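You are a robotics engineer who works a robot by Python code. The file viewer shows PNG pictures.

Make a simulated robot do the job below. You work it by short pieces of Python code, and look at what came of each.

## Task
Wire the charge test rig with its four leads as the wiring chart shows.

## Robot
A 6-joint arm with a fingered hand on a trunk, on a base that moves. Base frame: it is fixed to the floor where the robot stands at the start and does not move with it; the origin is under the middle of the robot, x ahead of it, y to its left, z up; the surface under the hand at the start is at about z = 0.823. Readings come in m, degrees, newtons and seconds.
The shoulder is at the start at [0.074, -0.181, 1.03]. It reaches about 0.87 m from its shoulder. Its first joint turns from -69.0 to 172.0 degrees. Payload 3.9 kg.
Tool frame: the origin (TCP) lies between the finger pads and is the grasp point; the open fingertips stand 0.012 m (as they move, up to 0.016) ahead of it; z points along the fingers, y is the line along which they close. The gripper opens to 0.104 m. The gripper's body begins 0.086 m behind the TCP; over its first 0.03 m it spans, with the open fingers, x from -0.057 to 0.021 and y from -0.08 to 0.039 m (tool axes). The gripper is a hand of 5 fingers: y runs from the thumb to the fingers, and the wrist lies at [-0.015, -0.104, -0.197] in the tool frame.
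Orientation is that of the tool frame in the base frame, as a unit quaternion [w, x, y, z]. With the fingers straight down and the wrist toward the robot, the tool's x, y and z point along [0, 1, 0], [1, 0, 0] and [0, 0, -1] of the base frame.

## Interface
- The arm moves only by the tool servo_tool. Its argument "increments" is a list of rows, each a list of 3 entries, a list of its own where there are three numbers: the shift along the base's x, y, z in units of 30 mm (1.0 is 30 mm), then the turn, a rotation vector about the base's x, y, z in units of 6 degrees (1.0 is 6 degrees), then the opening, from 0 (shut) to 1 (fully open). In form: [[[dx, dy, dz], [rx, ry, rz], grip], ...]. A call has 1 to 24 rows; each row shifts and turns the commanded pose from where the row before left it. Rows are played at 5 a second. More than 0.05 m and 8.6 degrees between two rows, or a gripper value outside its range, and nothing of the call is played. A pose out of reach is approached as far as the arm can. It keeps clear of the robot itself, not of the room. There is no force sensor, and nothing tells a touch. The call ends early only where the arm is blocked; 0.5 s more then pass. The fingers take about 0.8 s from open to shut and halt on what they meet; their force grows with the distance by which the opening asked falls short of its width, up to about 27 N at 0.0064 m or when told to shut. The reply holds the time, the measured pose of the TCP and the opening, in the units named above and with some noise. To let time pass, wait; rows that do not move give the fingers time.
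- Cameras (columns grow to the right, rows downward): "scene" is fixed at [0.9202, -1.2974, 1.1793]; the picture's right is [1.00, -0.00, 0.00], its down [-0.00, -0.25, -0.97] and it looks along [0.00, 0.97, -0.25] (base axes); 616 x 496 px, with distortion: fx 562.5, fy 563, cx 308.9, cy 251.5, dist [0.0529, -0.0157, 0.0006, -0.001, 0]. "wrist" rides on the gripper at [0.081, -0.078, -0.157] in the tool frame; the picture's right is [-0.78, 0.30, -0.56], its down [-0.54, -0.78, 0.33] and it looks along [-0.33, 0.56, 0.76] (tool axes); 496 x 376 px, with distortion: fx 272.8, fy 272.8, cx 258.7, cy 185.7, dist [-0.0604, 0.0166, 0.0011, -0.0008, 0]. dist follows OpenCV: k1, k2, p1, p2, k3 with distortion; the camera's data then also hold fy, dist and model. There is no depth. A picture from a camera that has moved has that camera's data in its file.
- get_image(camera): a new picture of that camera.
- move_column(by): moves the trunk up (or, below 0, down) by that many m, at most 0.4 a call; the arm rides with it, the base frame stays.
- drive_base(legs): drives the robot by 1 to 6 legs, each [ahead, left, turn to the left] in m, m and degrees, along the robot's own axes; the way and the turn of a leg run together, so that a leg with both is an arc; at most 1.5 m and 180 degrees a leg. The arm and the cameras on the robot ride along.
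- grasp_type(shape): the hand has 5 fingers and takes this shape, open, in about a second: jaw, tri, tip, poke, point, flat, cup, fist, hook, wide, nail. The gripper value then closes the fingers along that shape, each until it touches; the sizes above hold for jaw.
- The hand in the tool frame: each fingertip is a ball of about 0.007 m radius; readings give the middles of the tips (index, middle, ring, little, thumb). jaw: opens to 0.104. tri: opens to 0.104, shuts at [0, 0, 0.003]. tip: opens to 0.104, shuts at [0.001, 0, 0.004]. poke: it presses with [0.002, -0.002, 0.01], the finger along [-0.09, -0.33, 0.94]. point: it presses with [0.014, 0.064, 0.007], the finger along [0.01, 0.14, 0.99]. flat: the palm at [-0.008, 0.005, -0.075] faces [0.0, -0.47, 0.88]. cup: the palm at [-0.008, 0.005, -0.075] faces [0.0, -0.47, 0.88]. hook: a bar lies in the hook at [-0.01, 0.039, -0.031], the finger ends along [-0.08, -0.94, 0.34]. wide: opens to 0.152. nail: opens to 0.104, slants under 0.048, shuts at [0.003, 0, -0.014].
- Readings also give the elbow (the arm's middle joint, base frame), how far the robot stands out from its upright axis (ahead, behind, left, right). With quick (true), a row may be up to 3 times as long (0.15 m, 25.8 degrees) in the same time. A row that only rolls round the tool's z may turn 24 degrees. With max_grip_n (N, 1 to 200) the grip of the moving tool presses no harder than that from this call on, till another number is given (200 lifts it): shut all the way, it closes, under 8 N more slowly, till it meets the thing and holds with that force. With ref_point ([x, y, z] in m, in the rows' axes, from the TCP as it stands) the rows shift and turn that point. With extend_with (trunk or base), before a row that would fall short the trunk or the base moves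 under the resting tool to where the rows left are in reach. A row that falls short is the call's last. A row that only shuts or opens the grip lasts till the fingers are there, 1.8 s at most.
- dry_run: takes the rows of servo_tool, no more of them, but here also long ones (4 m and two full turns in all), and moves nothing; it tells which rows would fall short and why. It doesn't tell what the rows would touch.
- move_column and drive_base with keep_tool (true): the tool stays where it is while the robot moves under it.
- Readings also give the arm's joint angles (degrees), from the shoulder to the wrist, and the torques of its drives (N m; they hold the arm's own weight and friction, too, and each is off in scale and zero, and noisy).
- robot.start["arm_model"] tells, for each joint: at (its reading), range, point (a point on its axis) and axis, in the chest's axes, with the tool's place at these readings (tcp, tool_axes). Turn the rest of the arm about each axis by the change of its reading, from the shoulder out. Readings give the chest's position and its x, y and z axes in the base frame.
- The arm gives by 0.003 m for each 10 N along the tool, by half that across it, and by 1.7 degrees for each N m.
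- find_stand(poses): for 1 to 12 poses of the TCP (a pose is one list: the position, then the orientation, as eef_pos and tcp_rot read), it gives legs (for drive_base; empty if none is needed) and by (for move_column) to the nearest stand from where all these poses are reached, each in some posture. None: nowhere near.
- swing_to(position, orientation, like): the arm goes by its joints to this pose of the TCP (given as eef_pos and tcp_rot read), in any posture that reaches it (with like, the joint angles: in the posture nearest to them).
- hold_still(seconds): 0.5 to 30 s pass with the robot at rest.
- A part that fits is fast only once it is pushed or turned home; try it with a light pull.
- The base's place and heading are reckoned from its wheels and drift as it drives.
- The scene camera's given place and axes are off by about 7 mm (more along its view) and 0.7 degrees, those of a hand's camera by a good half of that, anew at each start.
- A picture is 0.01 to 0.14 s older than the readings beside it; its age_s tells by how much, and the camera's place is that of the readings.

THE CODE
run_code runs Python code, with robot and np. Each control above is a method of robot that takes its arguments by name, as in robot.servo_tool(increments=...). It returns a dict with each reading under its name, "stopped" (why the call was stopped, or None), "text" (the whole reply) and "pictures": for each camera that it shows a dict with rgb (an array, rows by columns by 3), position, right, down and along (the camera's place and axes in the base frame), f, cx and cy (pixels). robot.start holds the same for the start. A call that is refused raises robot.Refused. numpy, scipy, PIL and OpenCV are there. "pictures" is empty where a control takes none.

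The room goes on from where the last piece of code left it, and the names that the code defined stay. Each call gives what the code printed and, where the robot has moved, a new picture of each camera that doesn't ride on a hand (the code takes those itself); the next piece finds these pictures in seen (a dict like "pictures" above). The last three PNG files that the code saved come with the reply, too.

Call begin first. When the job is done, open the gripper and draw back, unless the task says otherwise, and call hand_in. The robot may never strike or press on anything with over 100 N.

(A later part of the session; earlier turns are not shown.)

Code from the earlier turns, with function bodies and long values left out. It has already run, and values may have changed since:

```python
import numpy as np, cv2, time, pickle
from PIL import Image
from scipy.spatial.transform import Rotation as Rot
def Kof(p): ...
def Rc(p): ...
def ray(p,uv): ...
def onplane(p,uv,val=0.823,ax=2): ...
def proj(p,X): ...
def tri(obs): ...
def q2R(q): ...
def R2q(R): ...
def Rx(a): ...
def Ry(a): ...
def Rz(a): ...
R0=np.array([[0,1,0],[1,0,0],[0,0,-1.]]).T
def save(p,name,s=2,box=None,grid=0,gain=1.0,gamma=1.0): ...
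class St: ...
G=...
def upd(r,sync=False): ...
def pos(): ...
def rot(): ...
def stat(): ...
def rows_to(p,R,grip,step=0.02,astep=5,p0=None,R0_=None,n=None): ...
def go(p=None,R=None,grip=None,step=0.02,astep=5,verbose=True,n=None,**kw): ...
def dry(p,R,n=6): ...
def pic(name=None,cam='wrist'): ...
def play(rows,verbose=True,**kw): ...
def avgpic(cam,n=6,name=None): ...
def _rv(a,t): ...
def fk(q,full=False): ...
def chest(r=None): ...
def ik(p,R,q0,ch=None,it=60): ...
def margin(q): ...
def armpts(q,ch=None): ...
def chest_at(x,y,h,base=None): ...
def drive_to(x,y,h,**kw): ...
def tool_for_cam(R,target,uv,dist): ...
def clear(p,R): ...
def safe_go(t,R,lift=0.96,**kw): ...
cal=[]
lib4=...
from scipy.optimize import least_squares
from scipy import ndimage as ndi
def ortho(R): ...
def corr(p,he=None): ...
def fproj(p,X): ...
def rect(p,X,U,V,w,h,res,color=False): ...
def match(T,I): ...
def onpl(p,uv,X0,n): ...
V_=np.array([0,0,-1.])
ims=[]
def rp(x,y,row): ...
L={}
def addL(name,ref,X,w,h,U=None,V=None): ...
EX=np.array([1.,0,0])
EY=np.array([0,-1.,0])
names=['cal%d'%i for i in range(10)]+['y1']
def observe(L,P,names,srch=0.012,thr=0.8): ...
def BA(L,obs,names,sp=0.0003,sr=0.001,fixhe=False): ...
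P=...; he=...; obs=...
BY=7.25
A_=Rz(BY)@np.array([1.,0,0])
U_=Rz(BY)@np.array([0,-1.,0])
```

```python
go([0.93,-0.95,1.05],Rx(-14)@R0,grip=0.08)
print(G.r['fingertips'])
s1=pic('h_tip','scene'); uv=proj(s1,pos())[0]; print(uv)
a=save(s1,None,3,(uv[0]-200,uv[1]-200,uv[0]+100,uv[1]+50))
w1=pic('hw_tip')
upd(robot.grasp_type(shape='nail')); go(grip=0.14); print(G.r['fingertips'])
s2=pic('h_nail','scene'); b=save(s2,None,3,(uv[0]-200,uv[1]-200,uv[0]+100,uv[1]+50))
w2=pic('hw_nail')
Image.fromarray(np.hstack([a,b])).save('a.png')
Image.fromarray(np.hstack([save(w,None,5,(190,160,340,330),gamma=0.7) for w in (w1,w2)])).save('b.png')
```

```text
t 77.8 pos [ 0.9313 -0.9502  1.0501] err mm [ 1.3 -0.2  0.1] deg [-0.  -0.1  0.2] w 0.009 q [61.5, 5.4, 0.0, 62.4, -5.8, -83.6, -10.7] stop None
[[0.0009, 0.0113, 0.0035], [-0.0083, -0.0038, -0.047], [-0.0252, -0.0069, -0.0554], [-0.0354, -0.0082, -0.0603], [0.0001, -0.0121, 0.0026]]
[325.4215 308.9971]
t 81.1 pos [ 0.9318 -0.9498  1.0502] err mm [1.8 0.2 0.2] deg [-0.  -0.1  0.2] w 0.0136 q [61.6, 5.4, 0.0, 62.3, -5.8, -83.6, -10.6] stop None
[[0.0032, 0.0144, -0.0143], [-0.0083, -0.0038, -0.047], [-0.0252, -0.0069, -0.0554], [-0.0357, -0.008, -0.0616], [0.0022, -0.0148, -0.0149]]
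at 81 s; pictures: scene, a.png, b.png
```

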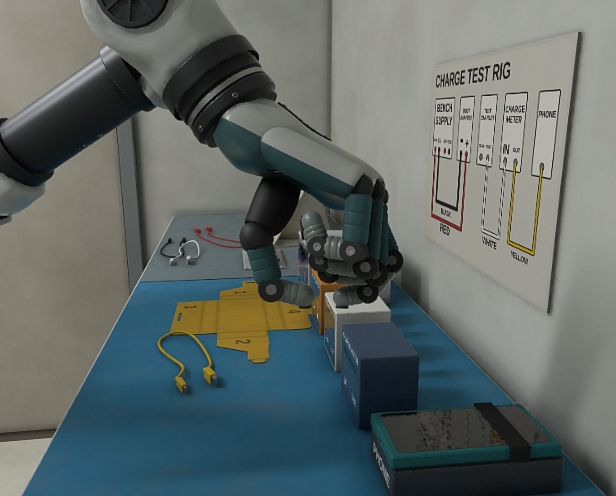

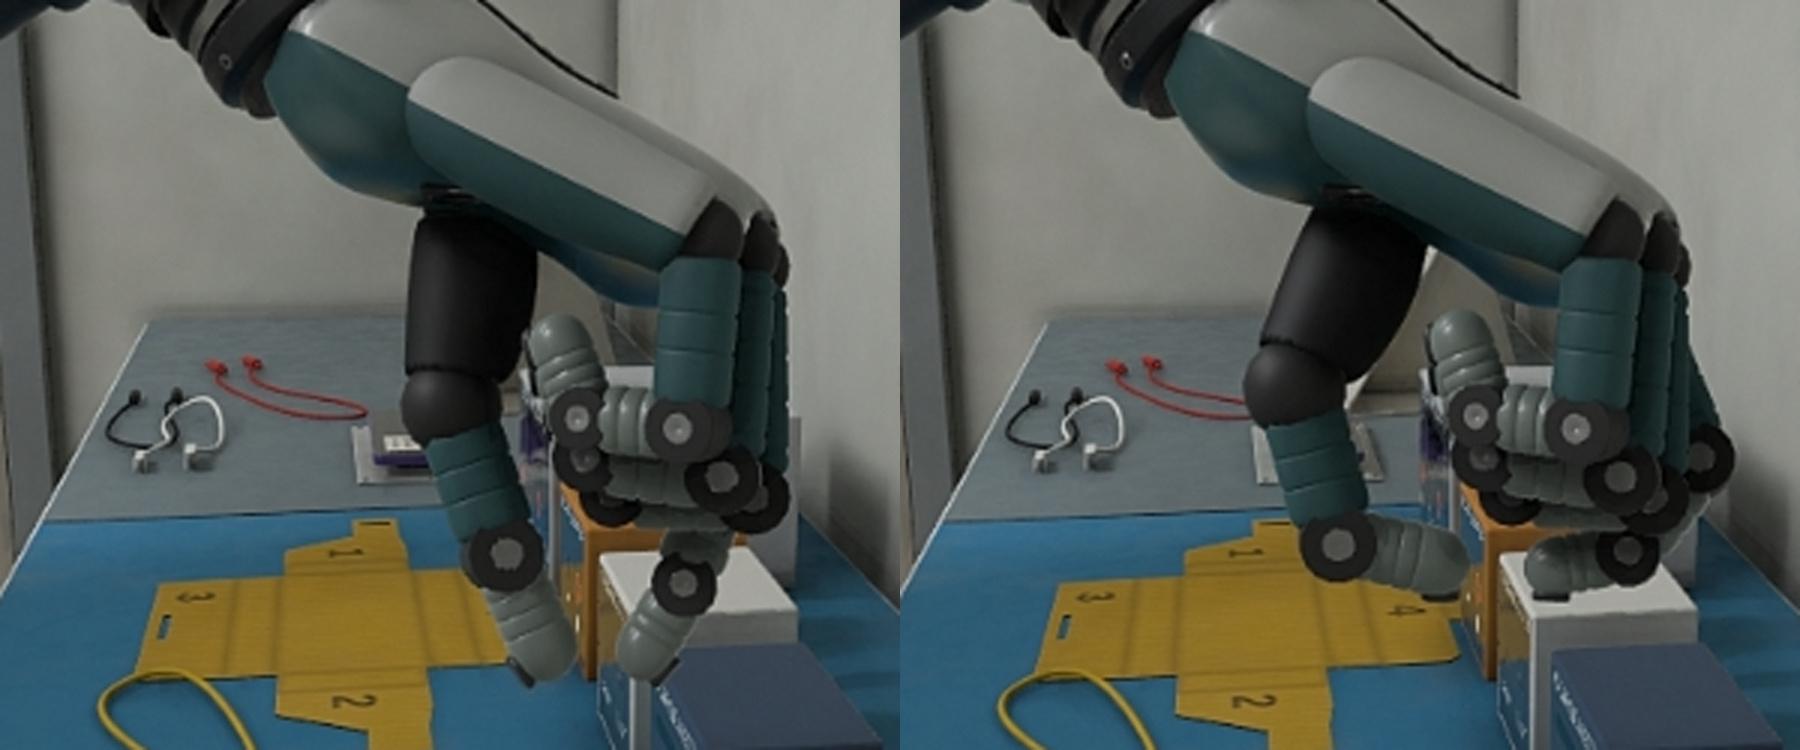

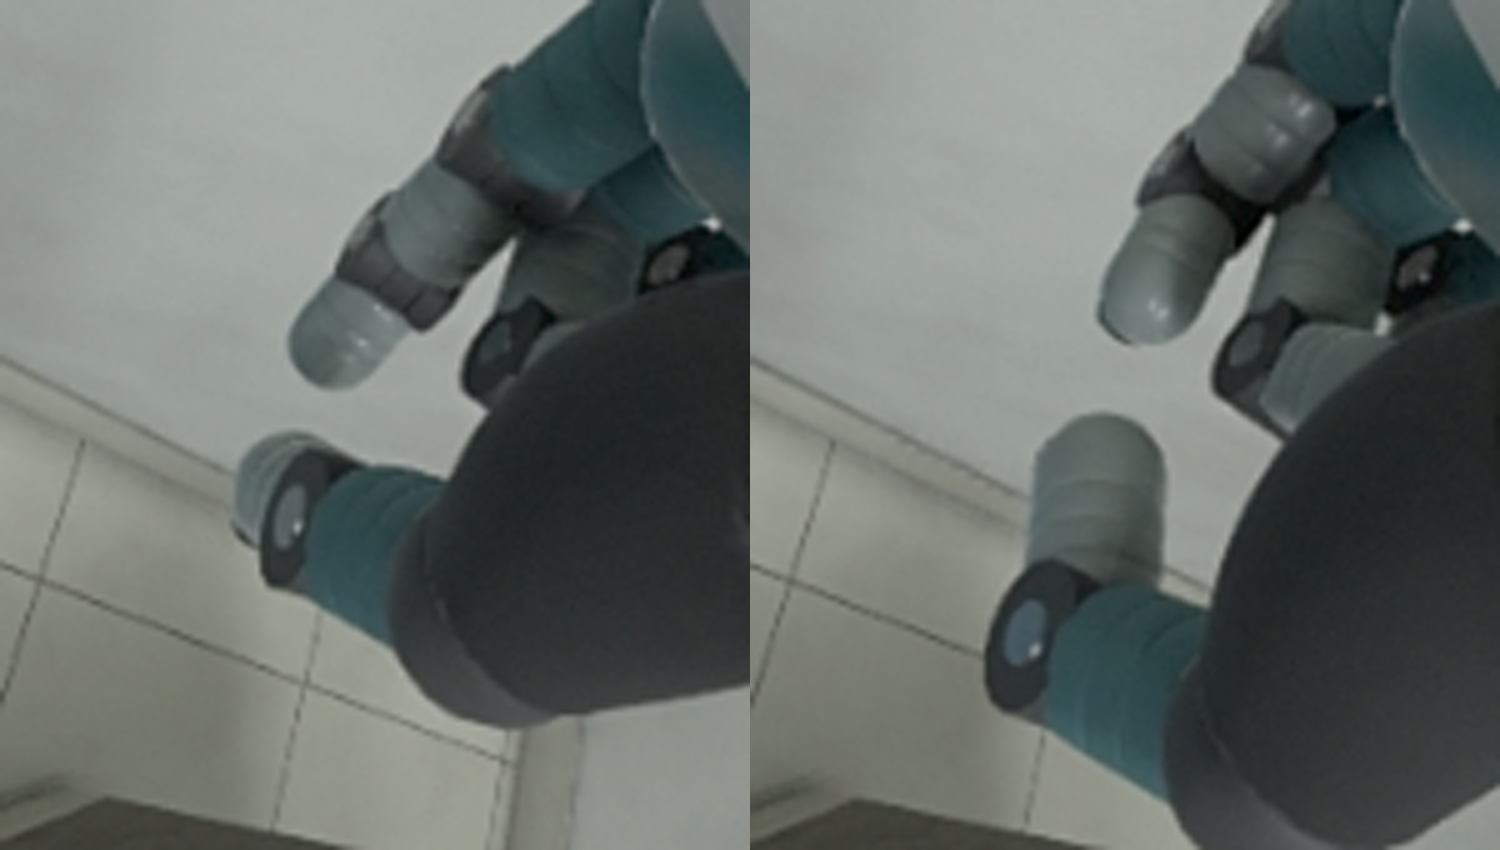

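```python
upd(robot.grasp_type(shape='tip')); G.grip=1.0
go([0.74,-0.85,1.05],R0,grip=0.4)
drive_to(0.14,0.22,0)
go([0.60,-0.02,0.98],R0)
p=avgpic('wrist',3,'L1'); save(p,'a.png',3,grid=50)
```

```text
MSG ['out of reach, approached as far as the arm can: row 11 (row 11: joint 5 at its end (1 is at the shoulder); short by 0.011 m and 1.0 degrees)']
t 84.7 pos [ 0.751  -0.853   1.0498] err mm [11.  -3.  -0.2] deg [-0.8 -0.3  0.1] w 0.0411 q [37.4, -1.1, 0.0, 116.9, -1.7, -115.1, -2.0] stop None
base [0.1427, 0.1998, 0.1] None []
t 90.0 pos [ 0.6504 -0.0256  1.0511] err mm [0. 0. 0.] deg [0. 0. 0.] w 0.0411 q [37.5, -1.1, 0.0, 116.9, -1.5, -115.3, -1.8] stop None
t 91.4 pos [ 0.6006 -0.0208  0.9794] err mm [ 0.6 -0.8 -0.6] deg [-0.2 -0.3  0. ] w 0.0411 q [21.7, -2.8, 0.0, 126.2, -3.2, -108.7, -1.8] stop None
at 91 s; pictures: scene, a.png
```

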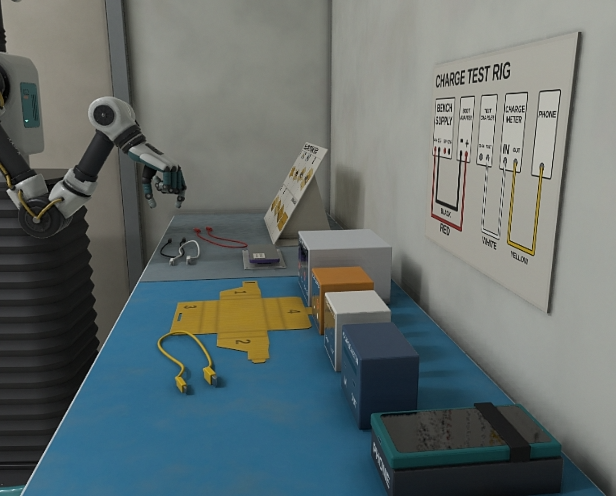

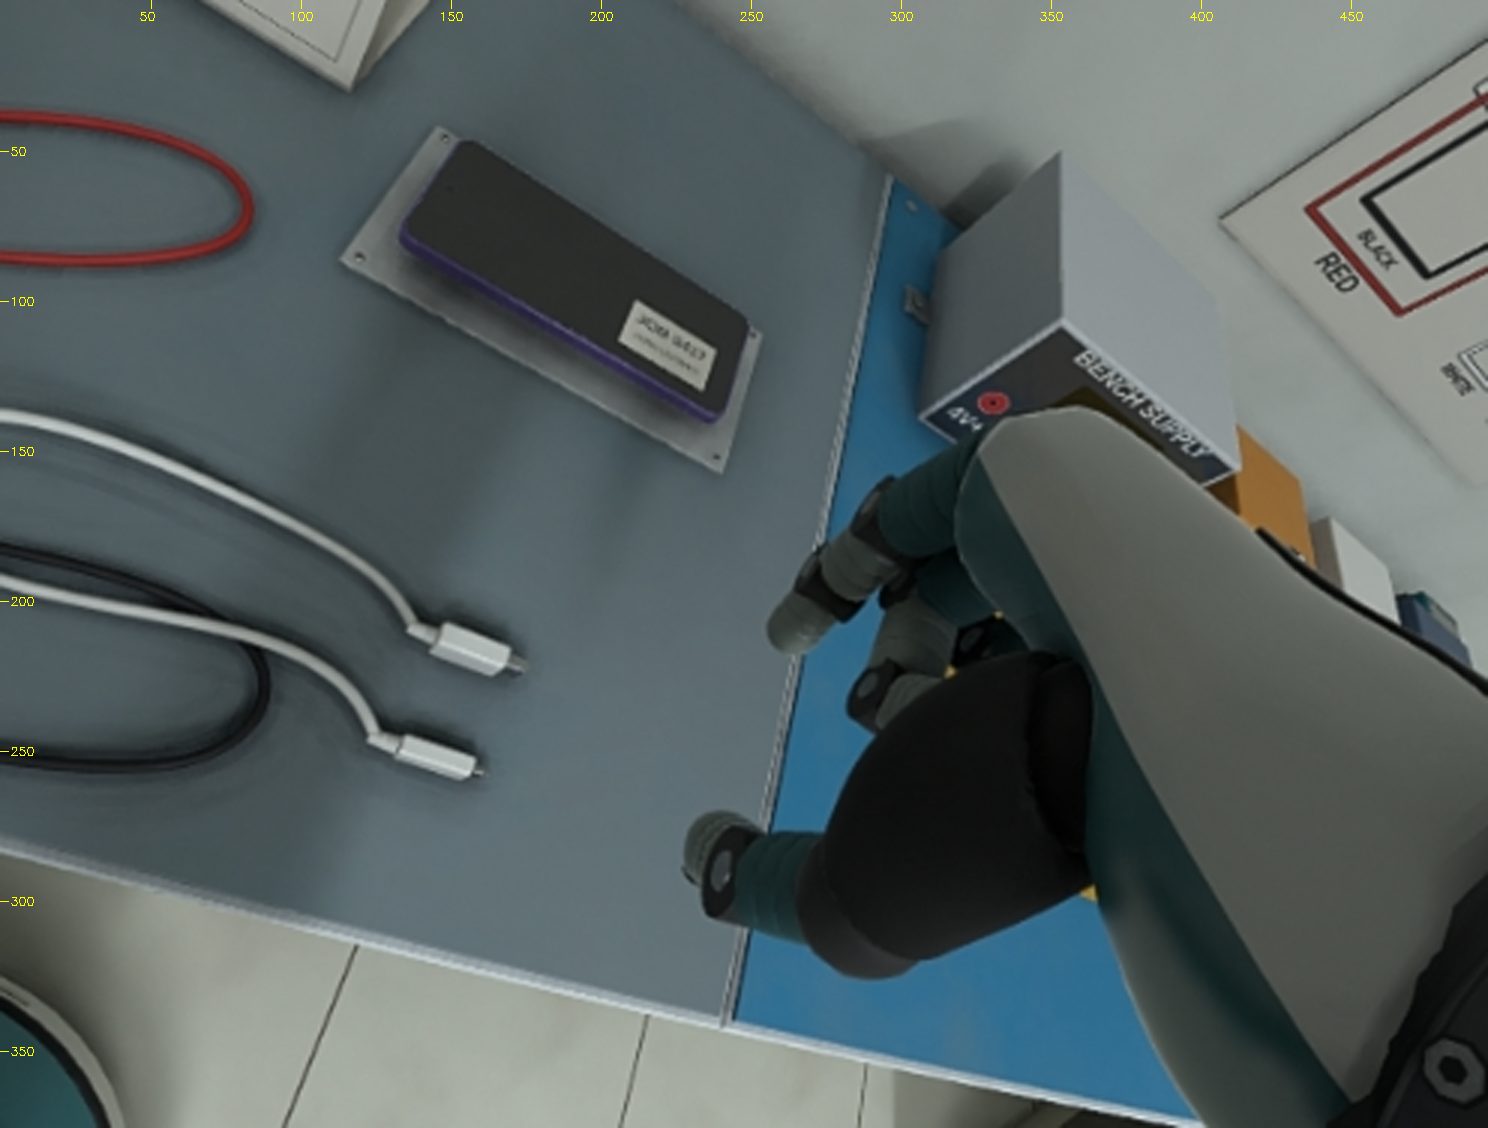

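```python
def top(p,x0,x1,y0,y1,res=0.0005,z=0.825,name=None):
    # picture: up = +x, left = +y
    im,ok=rect(p,[(x0+x1)/2,(y0+y1)/2,z],np.array([0,-1.,0]),np.array([-1.,0,0]),y1-y0,x1-x0,res,True)
    im=np.ascontiguousarray(np.clip(im,0,255).astype(np.uint8))
    st=0.05 if (x1-x0)>0.2 else 0.01
    for x in np.arange(np.ceil(x0/st)*st,x1,st):
        Y=int(round((x1-x)/res)); cv2.line(im,(0,Y),(10,Y),(255,255,0),1); cv2.putText(im,'%.2f'%x,(12,Y+4),0,.45,(255,255,0),1)
        for y in np.arange(np.ceil(y0/st)*st,y1,st): cv2.circle(im,(int(round((y1-y)/res)),Y),1,(255,0,255),-1)
    for y in np.arange(np.ceil(y0/st)*st,y1,st):
        X=int(round((y1-y)/res)); cv2.line(im,(X,0),(X,10),(255,255,0),1); cv2.putText(im,'%.2f'%y,(X-18,24),0,.45,(255,255,0),1)
    if name: Image.fromarray(im).save(name)
    return im
drive_to(0.10,0.48,0)
go([0.58,0.18,0.97],R0)
p=avgpic('wrist',3,'L2'); save(p,'a.png',3,grid=50)
top(corr(p),0.45,0.9,-0.1,0.5,name='b.png');
```

```text
base [0.1144, 0.3723, 0.3] stopped in leg 1: the robot was blocked (the scanner: something stands in the base's way); the commanded pose is now the measured one ["stopped in leg 1: the robot was blocked (the scanner: something stands in the base's way); the commanded pose is now the measured one"]
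t 97.4 pos [0.5758 0.152  0.9801] err mm [0. 0. 0.] deg [0. 0. 0.] w 0.0411 q [21.9, -2.9, 0.0, 126.0, -3.3, -108.9, -1.7] stop stopped in leg 1: the robot was blocked (the scanner: something stands in the base's way); the commanded pose is now the measured one
t 98.5 pos [0.5782 0.1784 0.9704] err mm [-1.8 -1.6  0.4] deg [-0.1 -0.1 -0.1] w 0.0411 q [21.7, -10.6, 0.0, 123.7, -11.0, -105.9, -6.1] stop None
at 98 s; pictures: scene, a.png, b.png
```

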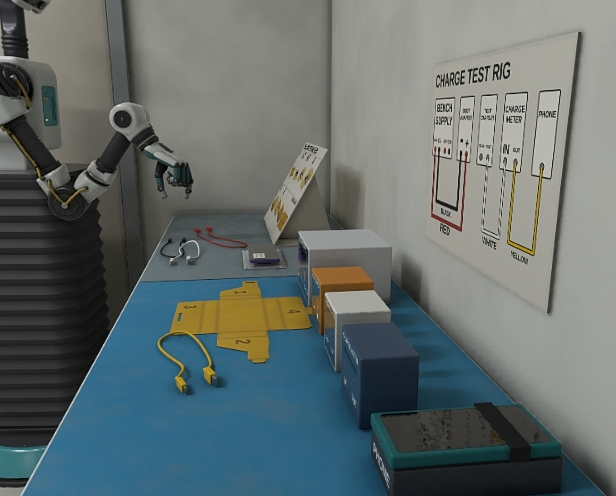

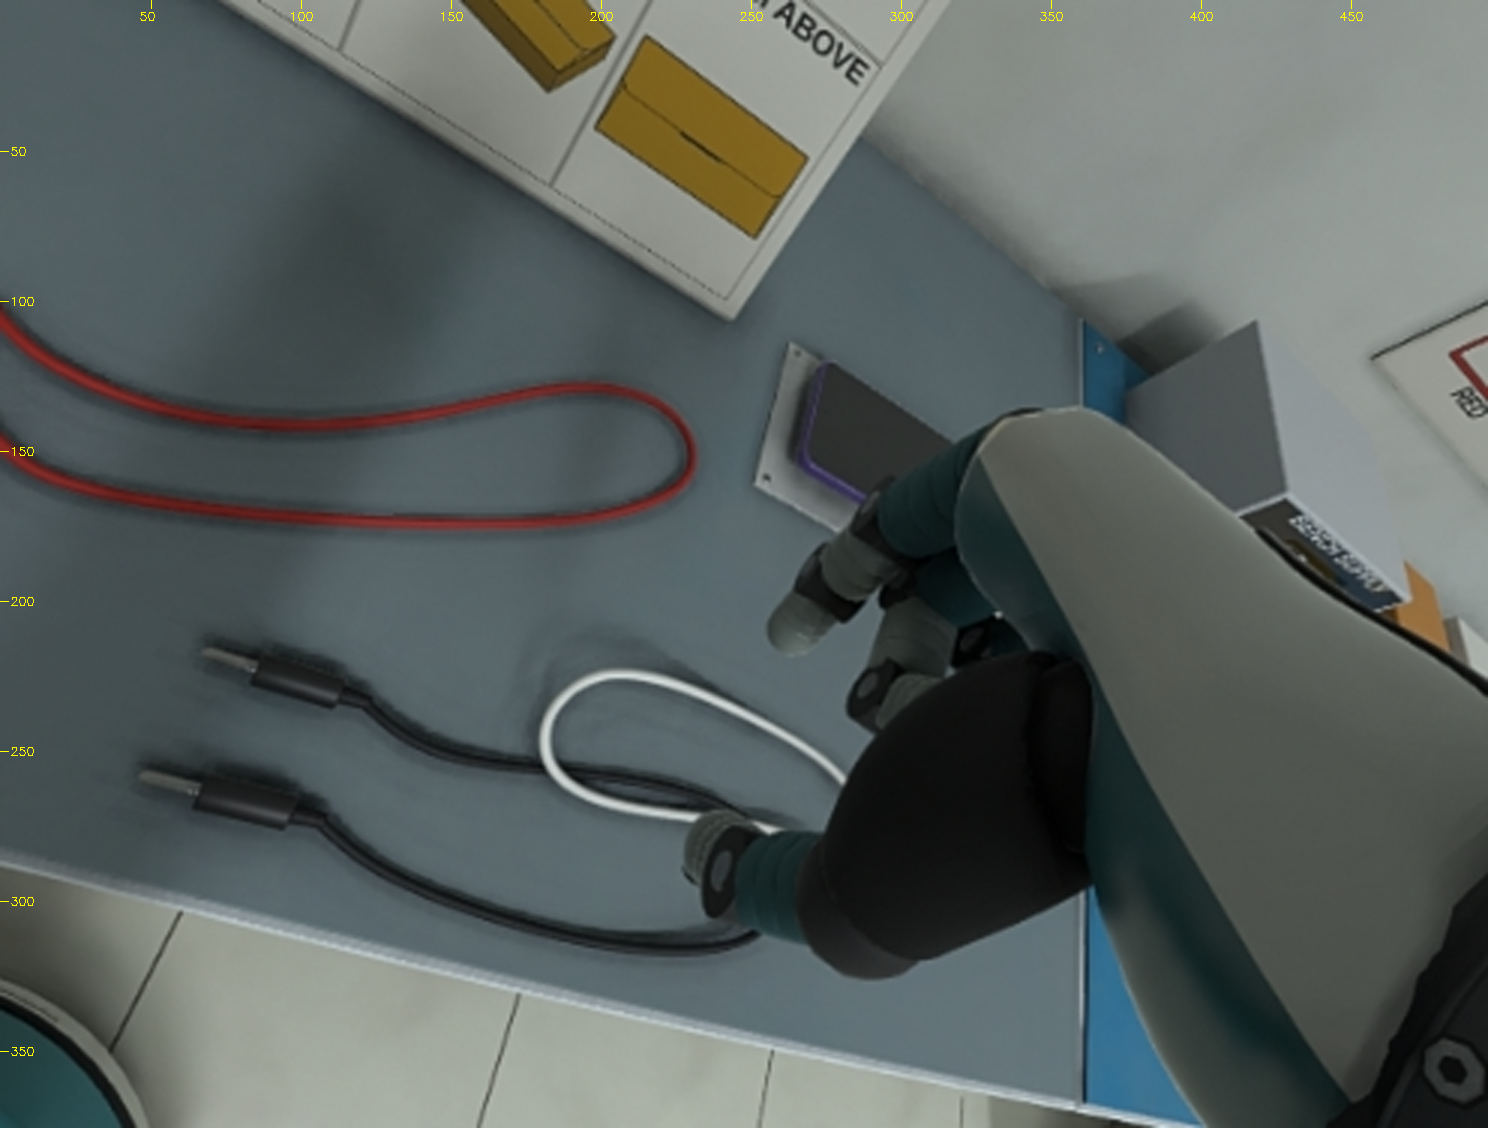

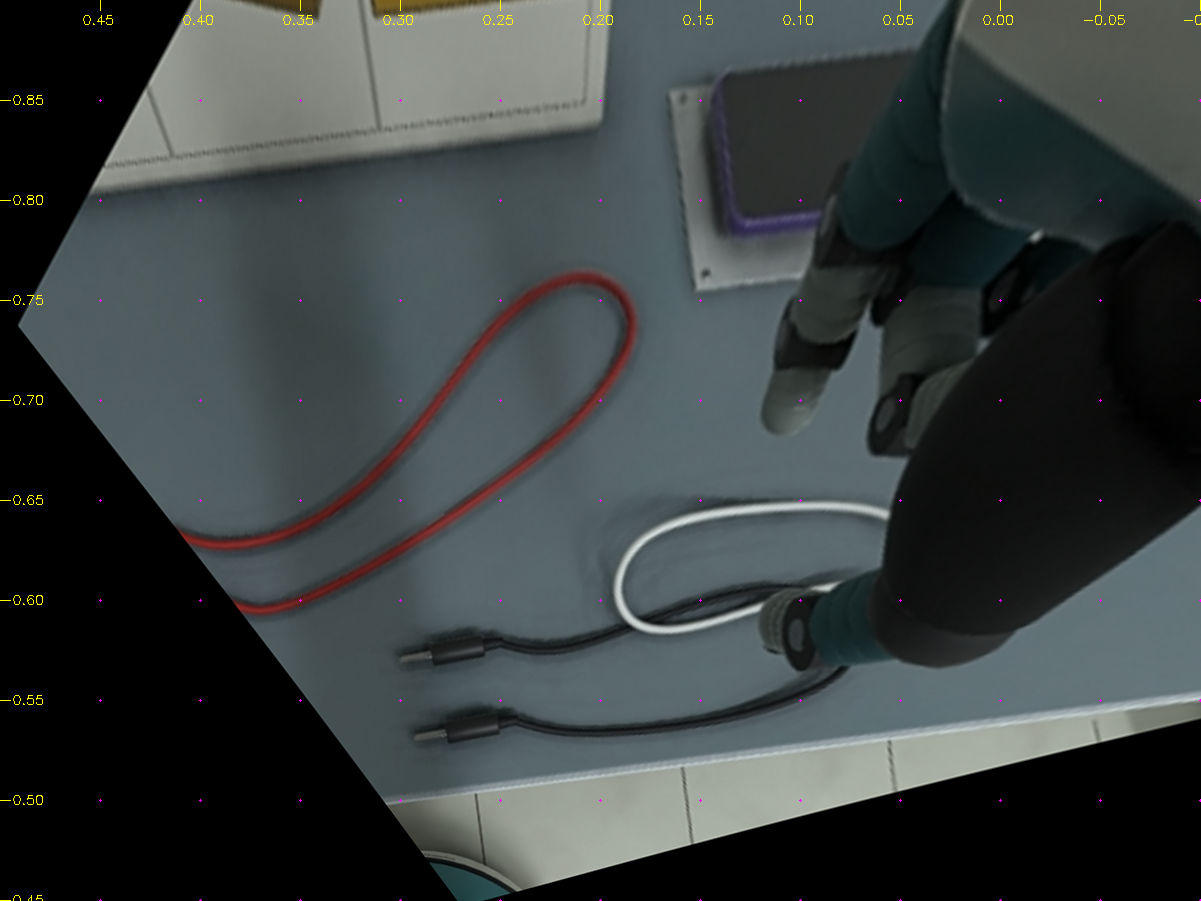

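```python
def Rgrasp(yaw,al,roll=0):
    # plug axis along yaw (deg), tip toward tool +x, fingers leaning forward by al
    return Rz(yaw)@Rx(roll)@Ry(-al)@Rz(-90)@R0
print(Rgrasp(0,30))
def edge(y): return 0.547-0.127*y
def score(poses,x,y,h,dz=0):
    ch=chest_at(x,y,h); ch=(ch[0]+[0,0,dz],ch[1]); out=[]; q=np.array([30,15,0,70,-20,-70,40.])
    for p,R in poses:
        q,e=ik(p,R,q,ch,25)
        if e>1e-3: return -99,None
        m=min(margin(q),q[3]-25,abs(q[5])-15,(armpts(q,ch)[2][2]-0.92)*1000); out.append((m,np.round(q)))
    return min(o[0] for o in out),[o[1] for o in out]
poses=[([0.96,-0.808,0.868],Rgrasp(BY,30)),([0.94,-0.69,0.868],Rgrasp(BY,30)),([0.78,-0.6,0.833],Rgrasp(-20,30)),([0.78,-0.6,0.833],Rgrasp(-70,30))]
res=[]
for y in np.arange(-0.7,0.01,0.1):
  for gap in (0.34,):
    for h in (-75,-60,-45,-30,-15,0):
      for dz in (0,):
        s,qs=score(poses[:3],edge(y)-gap,y,h,dz); s2,q2=score(poses,edge(y)-gap,y,h,dz); res.append((s,s2,round(y,2),gap,h,dz,q2 or qs))
res.sort(key=lambda r:-r[0])
for r in res[:12]: print(r)
```

```text
[[ 0.866  0.     0.5  ]
 [ 0.    -1.     0.   ]
 [ 0.5    0.    -0.866]]
(np.float64(2.2193800074281427), -99, np.float64(-0.4), 0.34, 0, 0, [array([ 51.,   9.,   0.,  35., -32., -53., 101.]), array([ 42.,  -3.,   0.,  51., -41., -64., 103.]), array([ 21., -21.,   0.,  72., -65., -87., 126.])])
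(-99, -99, np.float64(-0.7), 0.34, -75, 0, None)
(-99, -99, np.float64(-0.7), 0.34, -60, 0, None)
(-99, -99, np.float64(-0.7), 0.34, -45, 0, None)
(-99, -99, np.float64(-0.7), 0.34, -30, 0, None)
(-99, -99, np.float64(-0.7), 0.34, -15, 0, None)
(-99, -99, np.float64(-0.7), 0.34, 0, 0, None)
(-99, -99, np.float64(-0.6), 0.34, -75, 0, None)
(-99, -99, np.float64(-0.6), 0.34, -60, 0, None)
(-99, -99, np.float64(-0.6), 0.34, -45, 0, None)
(-99, -99, np.float64(-0.6), 0.34, -30, 0, None)
(-99, -99, np.float64(-0.6), 0.34, -15, 0, None)
at 98 s; pictures: none, as the robot has not moved
```

```python
def chest_model(x,y,h,tr):
    f=tr/0.2; cpl=np.array([0.037-0.0577*f,-0.0037,1.0392+0.2065*f]); pit=14.2-12.2*f
    return Rz(h)@cpl+[x,y,0],Rz(h)@Ry(pit)
def score(poses,x,y,h,tr=0.2,q0=None):
    ch=chest_model(x,y,h,tr); out=[]; q=np.array([40,15,0,60,-20,-60,60.]) if q0 is None else np.array(q0,float)
    for p,R in poses:
        q,e=ik(p,R,q,ch,25)
        if e>1e-3: return -99,None
        m=min(margin(q),q[3]-25,abs(q[5])-15,(armpts(q,ch)[2][2]-0.91)*1000); out.append((m,np.round(q).astype(int).tolist()))
    return min(o[0] for o in out),[o[1] for o in out]
def search(poses,ys,hs=(-30,-15,0,15,30,45,60),trs=(0.1,0.2),gap=0.34,n=8,q0=None):
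    res=[]
    for y in ys:
        for h in hs:
            for tr in trs:
                s,qs=score(poses,edge(y)-gap,y,h,tr,q0); res.append((round(float(s),1),round(float(edge(y)-gap),3),round(float(y),2),h,tr,qs))
    res.sort(key=lambda r:-r[0])
    for r in res[:n]: print(r)
    return res
search(poses[:3],np.arange(-0.7,-0.1,0.1)); print()
search(poses,np.arange(-0.7,-0.1,0.1),n=4);
```

```text
(16.1, 0.258, -0.4, 15, 0.2, [[33, 26, 0, 58, -16, -65, 103], [30, 14, 0, 70, -28, -75, 106], [16, -7, 0, 85, -53, -98, 129]])
(10.6, 0.245, -0.3, 15, 0.2, [[43, 33, 0, 36, -11, -49, 96], [31, 25, 0, 63, -17, -67, 103], [13, 8, 0, 88, -38, -97, 128]])
(6.3, 0.245, -0.3, 30, 0.2, [[8, 56, 0, 57, 14, -55, 114], [4, 50, 0, 79, 5, -72, 124], [-4, 30, 0, 102, -15, -109, 146]])
(6.0, 0.271, -0.5, 30, 0.2, [[11, 38, 0, 83, -7, -81, 121], [18, 20, 0, 85, -25, -89, 117], [12, -6, 0, 90, -53, -109, 138]])
(5.1, 0.283, -0.6, 30, 0.2, [[17, 23, 0, 84, -22, -88, 117], [24, 6, 0, 80, -39, -90, 117], [19, -18, 0, 78, -63, -108, 144]])
(4.5, 0.258, -0.4, 30, 0.2, [[5, 51, 0, 75, 6, -70, 123], [11, 36, 0, 85, -9, -84, 121], [5, 10, 0, 98, -37, -110, 138]])
(2.8, 0.271, -0.5, 15, 0.2, [[31, 16, 0, 67, -26, -73, 106], [31, 1, 0, 70, -40, -78, 109], [18, -20, 0, 78, -66, -97, 134]])
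(2.0, 0.258, -0.4, 0, 0.2, [[51, 8, 0, 34, -32, -53, 101], [42, -3, 0, 51, -41, -64, 104], [22, -21, 0, 72, -65, -87, 127]])

(-99.0, 0.296, -0.7, -30, 0.1, None)
(-99.0, 0.296, -0.7, -30, 0.2, None)
(-99.0, 0.296, -0.7, -15, 0.1, None)
(-99.0, 0.296, -0.7, -15, 0.2, None)
at 98 s; pictures: none, as the robot has not moved
```

```python
go([0.62,0.12,1.0],R0)
drive_to(0.245,-0.40,15)
```

```text
t 99.8 pos [0.618  0.1184 1.0001] err mm [-2.  -1.6  0.1] deg [-0.1 -0.1 -0. ] w 0.0411 q [28.9, 6.7, 0.0, 118.2, 6.6, -107.9, 3.4] stop None
base [0.2475, -0.3957, 14.6] None []
t 105.5 pos [ 0.795  -0.5167  1.0007] err mm [0. 0. 0.] deg [0. 0. 0.] w 0.0411 q [28.8, 6.9, 0.0, 118.3, 6.7, -107.9, 3.5] stop None
at 105 s; pictures: scene
```

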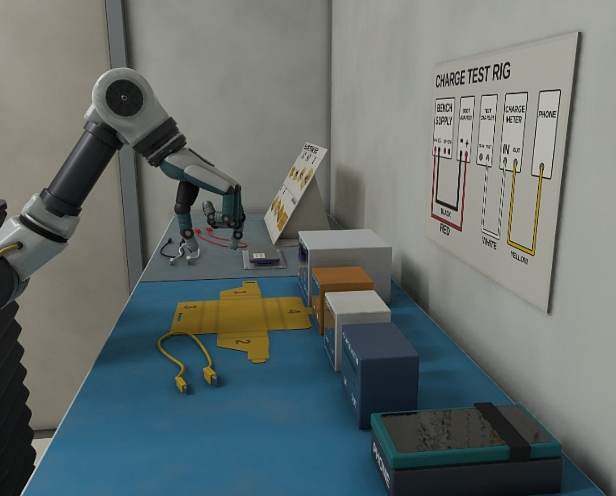

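```python
PM=P  # map-frame reference pictures
G.T=(np.eye(3),np.zeros(3))   # odom = R@map+t
def m2o(X): return np.array(X)@G.T[0].T+G.T[1]
def o2m(X): return (np.array(X)-G.T[1])@G.T[0]
def tomap(p,T=None):
    R,t=G.T if T is None else T
    q=dict(p); q['position']=R.T@(p['position']-t)
    for k in ('right','down','along'): q[k]=R.T@p[k]
    return q
def lm_obs(pm,srch=0.004,thr=0.85,keys=None):
    out=[]
    for k,l in L.items():
        if keys is not None and k not in keys: continue
        if keys is None and k in ('two','tab','yel','whi'): continue
        res=max(0.0003,l['w']/100); pr=PM[l['ref']]; X=l['X']
        T,ok=rect(pr,X,l['U'],l['V'],l['w'],l['h'],res); n=int(round(srch/res))
        I,ok=rect(pm,X,l['U'],l['V'],l['w']+2*n*res,l['h']+2*n*res,res)
        if not ok[n:-n,n:-n].all(): continue
        d,s=match(T,I)
        if d is None or s<thr: continue
        out.append((k,fproj(pm,np.array([X+(d[0]*l['U']+d[1]*l['V'])*res]))[0],s,d*res))
    return out
def register(pics,srchs=(0.012,0.004,0.002),free=(0,1,2,3),thr=0.85,keys=None,verbose=True):
    pcs=[corr(p) for p in pics]
    for s_ in srchs:
        ob=[lm_obs(tomap(p),s_,thr,keys) for p in pcs]
        R_,t_=G.T; c=np.mean([m2o(L[o[0]]['X']) for oo in ob for o in oo],0)
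        def Tof(x):
            D=Rz(np.degrees(x[3])); return D@R_, D@(t_-c)+c+x[:3]
        def f(x):
            T=Tof(x); r=[]
            for p,oo in zip(pcs,ob):
                pm=tomap(p,T)
                for o in oo: r.append((fproj(pm,L[o[0]]['X'][None])[0]-o[1])/0.3)
            r.append(x/np.array([.02,.02,.002,.02])); return np.concatenate(r)
        s=least_squares(f,np.zeros(4),loss='soft_l1',x_scale=0.001); G.T=Tof(s.x)
        if verbose: print([[o[0] for o in oo] for oo in ob],'dx mm',s.x[:3]*1e3,'yaw',np.degrees(s.x[3]),'rms px',np.sqrt(np.mean(s.fun[:-4]**2))*.3)
    return G.T
regs=[]
for t,R in (([0.83,-0.70,0.92],Rz(-20)@Ry(-25)@R0),([0.83,-0.62,0.92],Rz(-20)@Ry(-25)@R0)):
    go(t,R); regs.append(avgpic('wrist',3))
save(np.vstack([rect(tomap(corr(p)),L['sIN']['X'],U_,V_,0.4,0.12,0.0004,True)[0] for p in regs]),'a.png',1,grid=50);
```

```text
t 108.7 pos [ 0.8289 -0.701   0.92  ] err mm [-1.1 -1.  -0. ] deg [-0.2 -0.  -0.2] w 0.0411 q [0.3, 29.4, 0.0, 110.2, -14.6, -61.7, 50.2] stop None
t 110.1 pos [ 0.8286 -0.6212  0.9196] err mm [-1.4 -1.2 -0.4] deg [-0.2 -0.  -0.2] w 0.0411 q [7.0, 9.6, 0.0, 109.7, -27.2, -64.0, 38.6] stop None
at 110 s; pictures: scene, a.png
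```

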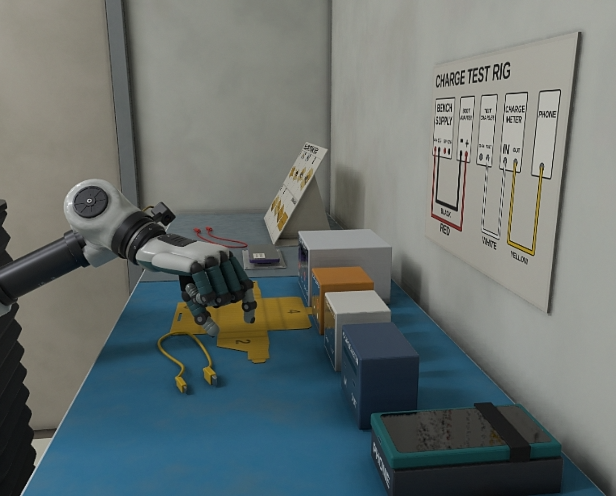

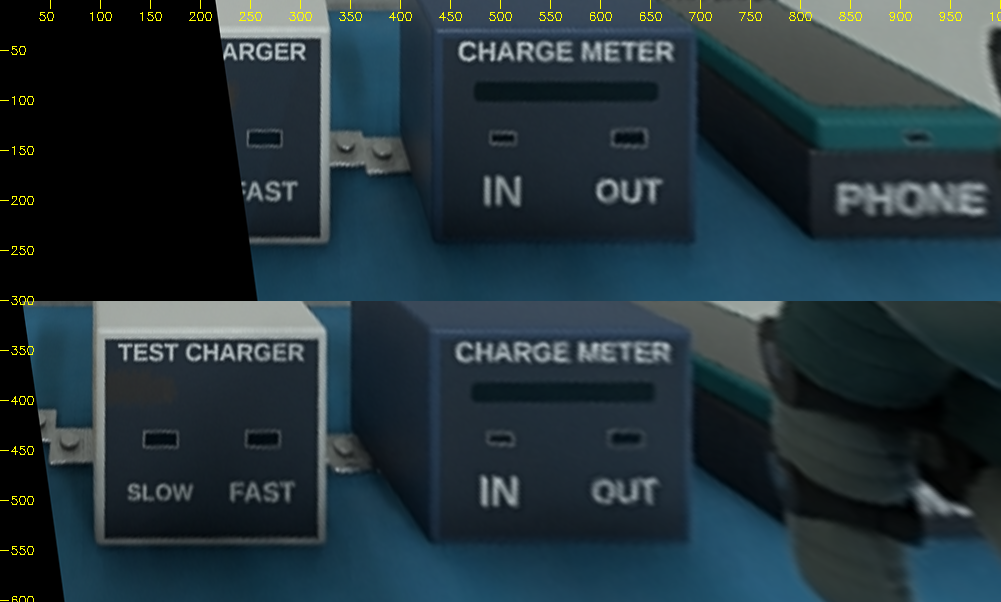

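```python
register(regs); print(G.T)
lib5=r'''
from scipy.spatial import ConvexHull
def boxpts(l,w,h,x1=0.):   # body from x1-l..x1 along plug axis; w along y; h along z
    return np.array([[x,y,z] for x in (x1-l,x1) for y in (-w/2,w/2) for z in (-h/2,h/2)])
def cylpts(l,d,x1=0.,n=16):
    a=np.arange(n)*2*np.pi/n
    return np.array([[x,d/2*np.cos(t),d/2*np.sin(t)] for x in (x1-l,x1) for t in a])
def feat(p,col):
    im=p['rgb'].astype(np.float32); R,Gn,B=im[...,0],im[...,1],im[...,2]
    if col=='y': f=((R+Gn)/2-B)/(R+Gn+B+30)*3; return f
    if col=='r': return (R-(Gn+B)/2)/(R+Gn+B+30)*3
    if col=='w': return R/150.
    if col=='k': return -(B+Gn)/200.
def samp(F,uv): return ndi.map_coordinates(F,[uv[...,1],uv[...,0]],order=3,mode='nearest',prefilter=False)
def edge_obs(p,F,Pw,rng=3.0,ds=1.5,mask=None,minstr=0.08):
    uv=fproj(p,Pw); H=ConvexHull(uv); v=H.vertices; c=uv[v].mean(0); out=[]
    s=np.arange(-rng,rng+1e-6,0.1)
    for i,j in zip(v,np.roll(v,-1)):
        d=uv[j]-uv[i]; l=np.linalg.norm(d); n=np.array([d[1],-d[0]])/l
        if n@(uv[i]-c)<0: n=-n
        m=int((l-1.5)/ds)+1 if l>2.5 else 1
        for t in ((np.arange(m)-(m-1)/2)*ds/l+0.5):
            x=uv[i]+t*d
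            if not(2<x[0]<F.shape[1]-3 and 2<x[1]<F.shape[0]-3): continue
            if mask is not None and mask(x): continue
            pr=samp(F,x+s[:,None]*n); g=-np.gradient(pr,0.1); k=g.argmax()
            if k in (0,len(s)-1) or g[k]<minstr: continue
            out.append((i,j,t,n,x+s[k]*n,g[k]))
    return out
def edge_res(p,Pw,ob):
    if not ob: return np.zeros(0)
    uv=fproj(p,Pw); i=[o[0] for o in ob]; j=[o[1] for o in ob]; t=np.array([o[2] for o in ob])[:,None]
    return (((uv[i]*(1-t)+uv[j]*t)-np.array([o[4] for o in ob]))*np.array([o[3] for o in ob])).sum(1)
def overlay(p,Ps,s=8,half=35,c=None,obs=None,gamma=0.8,pts=None):
    c=fproj(p,Ps[0]).mean(0) if c is None else c
    H,Wd=p['rgb'].shape[:2]
    x0=int(np.clip(c[0]-half,0,Wd-2*half)); y0=int(np.clip(c[1]-half,0,H-2*half))
    im=np.ascontiguousarray(save(p,None,s,(x0,y0,x0+2*half,y0+2*half),gamma=gamma,grid=10))
    f=lambda u: tuple(np.round(((np.array(u)-[x0,y0]+.5)*s-.5)*16).astype(int).tolist())
    for k,Pw in enumerate(Ps):
        uv=fproj(p,Pw); v=ConvexHull(uv).vertices
        for i,j in zip(v,np.roll(v,-1)): cv2.line(im,f(uv[i]),f(uv[j]),[(255,0,255),(0,255,0),(0,255,255),(255,128,0)][k%4],1,cv2.LINE_AA,4)
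    for o in (obs or []): cv2.circle(im,f(o[4]),16,(255,0,0),-1,cv2.LINE_AA,4)
    for X in (pts if pts is not None else []): cv2.circle(im,f(fproj(p,np.array([X]))[0]),48,(255,255,255),1,cv2.LINE_AA,4)
    return im
def mosaic(ims,name,nc=3):
    ims=list(ims)
    while len(ims)%nc and len(ims)>nc: ims.append(ims[0]*0)
    Image.fromarray(np.vstack([np.hstack(ims[i:i+nc]) for i in range(0,len(ims),nc)])).save(name)
'''
open('lib5.py','w').write(lib5); exec(lib5)
def fit_static(pics,col,x0,free,ptsf,iters=(4,2.5,1.5,1.5),sig=None):
    x=np.array(x0,float); Fs=[ndi.spline_filter(feat(p,col),3) for p in pics]
    for rg in iters:
        obs=[edge_obs(p,F,ptsf(x),rg) for p,F in zip(pics,Fs)]
        def f(d):
            y=x.copy(); y[free]+=d; Pw=ptsf(y)
            return np.concatenate([edge_res(p,Pw,o)/0.2 for p,o in zip(pics,obs)]+[(y-x0)[free]/(np.ones(len(free)) if sig is None else np.array(sig)[free])])
        s=least_squares(f,np.zeros(len(free)),loss='cauchy',x_scale='jac'); x[free]+=s.x
    print('fit',x,'med',np.median(np.abs(s.fun))*0.2,len(s.fun)); return x,obs
def Rplug(yaw,pitch,roll): return Rz(yaw)@Ry(pitch)@Rx(roll)
bp=lambda x: boxpts(*x[6:9])@Rplug(*x[3:6]).T+x[:3]
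pp=PM['y1']
fa=onplane(pp,(170.5,147),0.839); ra=onplane(pp,(137,141),0.839); fc=onplane(pp,(173.5,198),0.835); rc=onplane(pp,(138,195),0.835)
ya=np.degrees(np.arctan2(*(fa-ra)[1::-1])); yc=np.degrees(np.arctan2(*(fc-rc)[1::-1])); print(fa,ra,ya,fc,rc,yc,np.linalg.norm(fa-ra),np.linalg.norm(fc-rc))
pa=[PM[k] for k in ('y1','cal3','cal4','cal7','cal8','cal9')]
sg=[.01,.01,.01,10,10,10,.01,.01,.01]
xa,oa=fit_static(pa,'y',[fa[0],fa[1],0.831,ya,0,90,0.028,0.016,0.008],list(range(9)),bp,sig=sg)
pc=[PM[k] for k in ('y1','cal8','cal9')]
xc,oc=fit_static(pc,'y',[fc[0],fc[1],0.829,yc,0,90,0.028,0.012,0.0065],list(range(9)),bp,sig=sg)
mosaic([overlay(p,[bp(xa)],6,40,obs=o) for p,o in zip(pa,oa)]+[overlay(p,[bp(xc)],6,40,obs=o) for p,o in zip(pc,oc)],'a.png')
```

```text
[['sIN', 'sOUT', 'tIN', 'tOUT', 'tCHA', 'tMET', 'sPH', 'tPH'], ['sSLOW', 'sFAST', 'tSLOW', 'tFAST', 'tTEST', 'tGER', 'sIN', 'sOUT', 'tIN', 'tOUT', 'tCHA', 'tMET']] dx mm [ 7.7728 -4.2679 -0.185 ] yaw 0.3933527269164659 rms px 0.45622323993484365
[['sFAST', 'tGER', 'sIN', 'sOUT', 'tIN', 'tOUT', 'tCHA', 'tMET', 'sPH', 'tPH'], ['sSLOW', 'sFAST', 'tSLOW', 'tFAST', 'tTEST', 'tGER', 'sIN', 'sOUT', 'tIN', 'tOUT', 'tCHA', 'tMET']] dx mm [-1.4273  0.8105  0.8658] yaw 0.12208498228540383 rms px 0.5314531045614016
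[['sFAST', 'tGER', 'sIN', 'sOUT', 'tIN', 'tOUT', 'tCHA', 'tMET', 'sPH', 'tPH'], ['sSLOW', 'sFAST', 'tSLOW', 'tFAST', 'tTEST', 'tGER', 'sIN', 'sOUT', 'tIN', 'tOUT', 'tCHA', 'tMET']] dx mm [-0.0084 -0.0034  0.0037] yaw 0.0017549087402932248 rms px 0.5318307497317032
(array([[ 1.   , -0.009,  0.   ],
       [ 0.009,  1.   ,  0.   ],
       [ 0.   ,  0.   ,  1.   ]]), array([ 0.0007, -0.0122,  0.0007]))
[ 0.7934 -0.5983  0.839 ] [ 0.7817 -0.5761  0.839 ] -62.10419012812454 [ 0.7591 -0.6207  0.835 ] [ 0.7472 -0.5982  0.835 ] -62.20185345785527 0.025105296542964374 0.025483700213157046
fit [  0.7938  -0.5987   0.8311 -60.5286   1.3741  89.3859   0.0259   0.0145   0.0096] med 0.20516215306111196 449
fit [  0.7592  -0.6207   0.83   -61.3232   0.45    90.5965   0.0258   0.0106   0.008 ] med 0.10516116015201854 195
at 110 s; pictures: a.png
```

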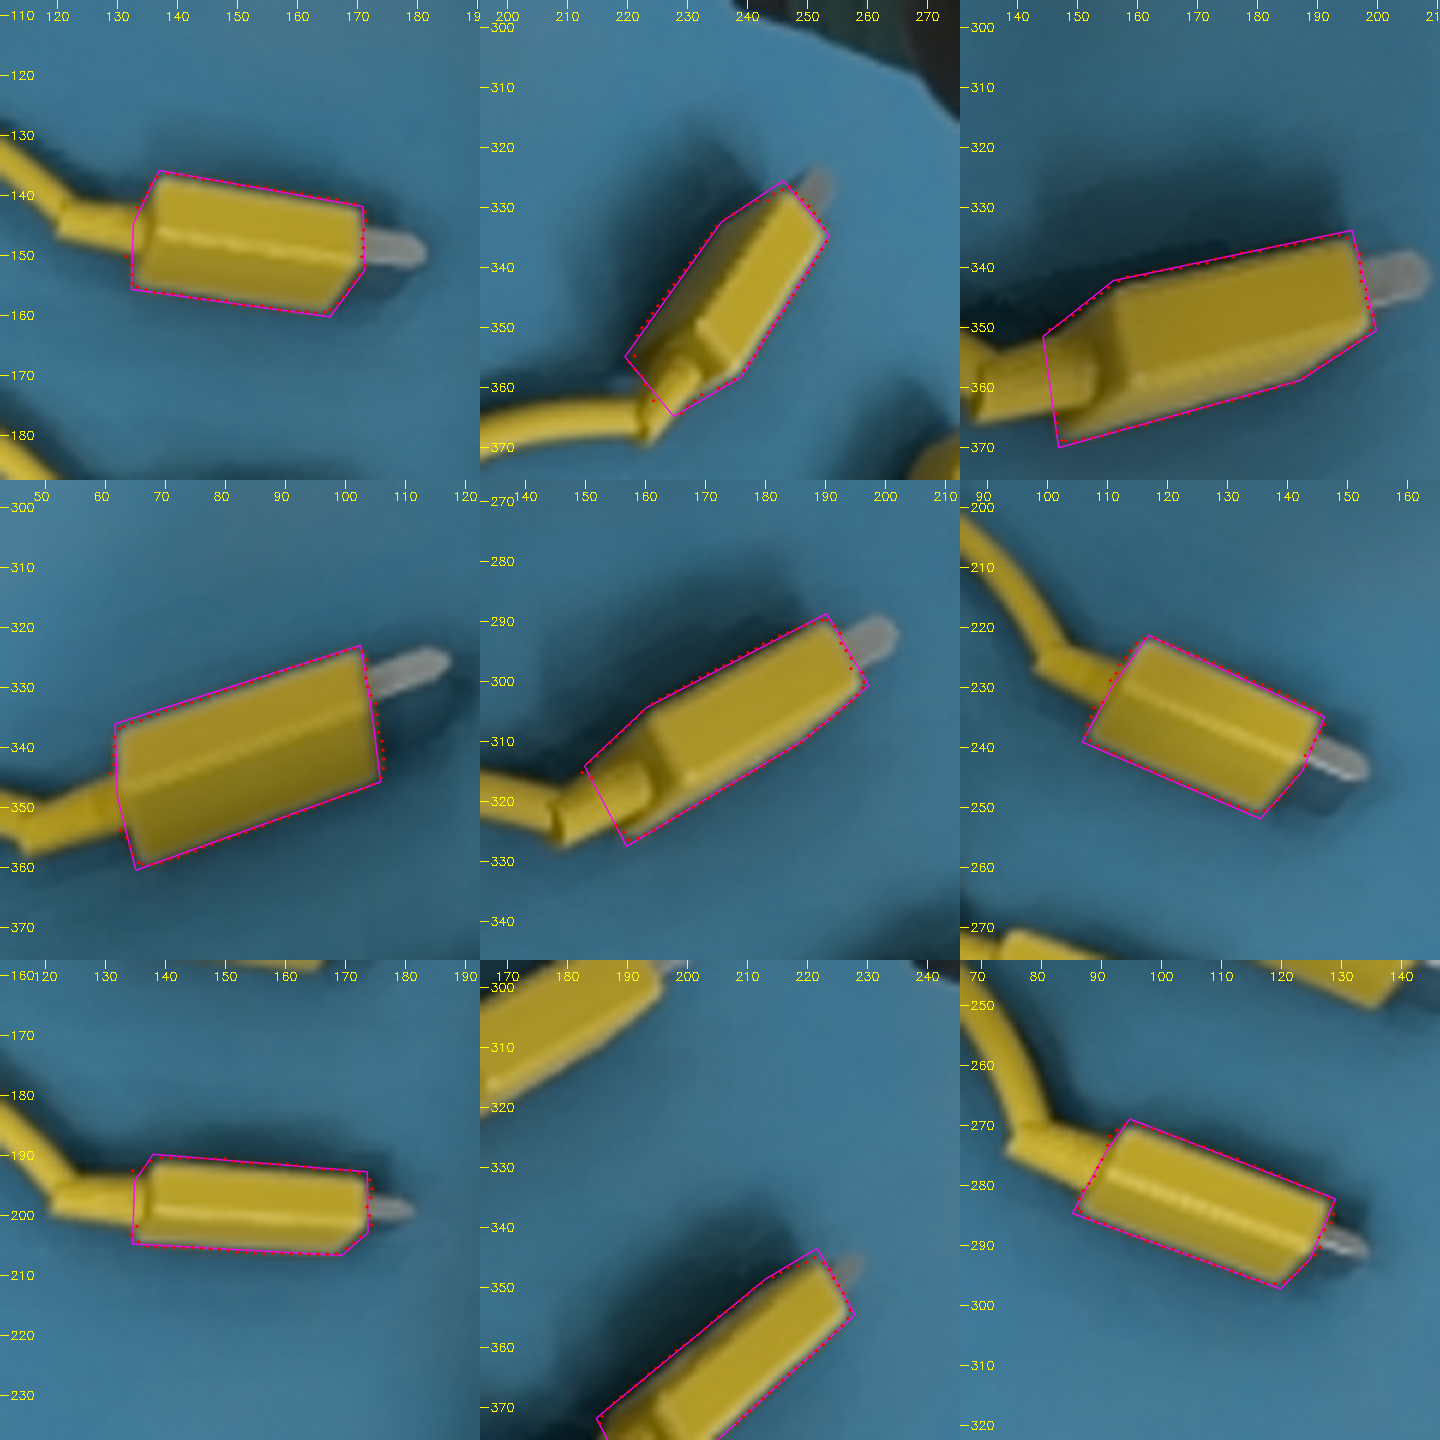

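```python
def feat(p,col):
    im=p['rgb'].astype(np.float32); R,Gn,B=im[...,0],im[...,1],im[...,2]
    if col=='y': return (R-0.3*B)/150
    if col=='r': return (R-(Gn+B)/2)/100
    if col=='w': return R/150.
    if col=='k': return -(B+Gn)/200.
def rboxpts(l,w,h,x1=0.,r=0.0008):
    P=[]
    for x in (x1-l,x1):
        for sy in (-1,1):
            for sz in (-1,1):
                P+= [[x,sy*(w/2-r*.6),sz*h/2],[x,sy*w/2,sz*(h/2-r*.6)]]
    return np.array(P)
bp=lambda x: rboxpts(*x[6:9])@Rplug(*x[3:6]).T+x[:3]
xa,oa=fit_static(pa,'y',xa,list(range(9)),bp,sig=sg)
xc,oc=fit_static(pc,'y',xc,list(range(9)),bp,sig=sg)
def shell(l,w,h,t,c): return np.vstack([boxpts(l-t,w,h,l-t),boxpts(t,w-2*c,h-2*c,l)])
SH={'A':shell(0.009,0.012,0.0045,0.002,0.001),'C':shell(0.0065,0.0083,0.0025,0.0015,0.0007)}
W_=lambda P,x: P@Rplug(*x[3:6]).T+x[:3]
mosaic([overlay(p,[bp(xa),W_(SH['A'],xa)],8,30,c=fproj(p,xa[None,:3])[0],gamma=0.6) for p,o in zip(pa,oa)]+[overlay(p,[bp(xc),W_(SH['C'],xc)],8,30,c=fproj(p,xc[None,:3])[0],gamma=0.6) for p,o in zip(pc,oc)],'a.png')
```

```text
fit [  0.7935  -0.5983   0.8312 -60.6731   0.164   89.7612   0.025    0.0151   0.0088] med 0.10385653037632668 444
fit [  0.7589  -0.6203   0.8297 -61.3536   0.9898  91.0556   0.0247   0.0113   0.007 ] med 0.1032450919008868 191
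at 110 s; pictures: a.png
```

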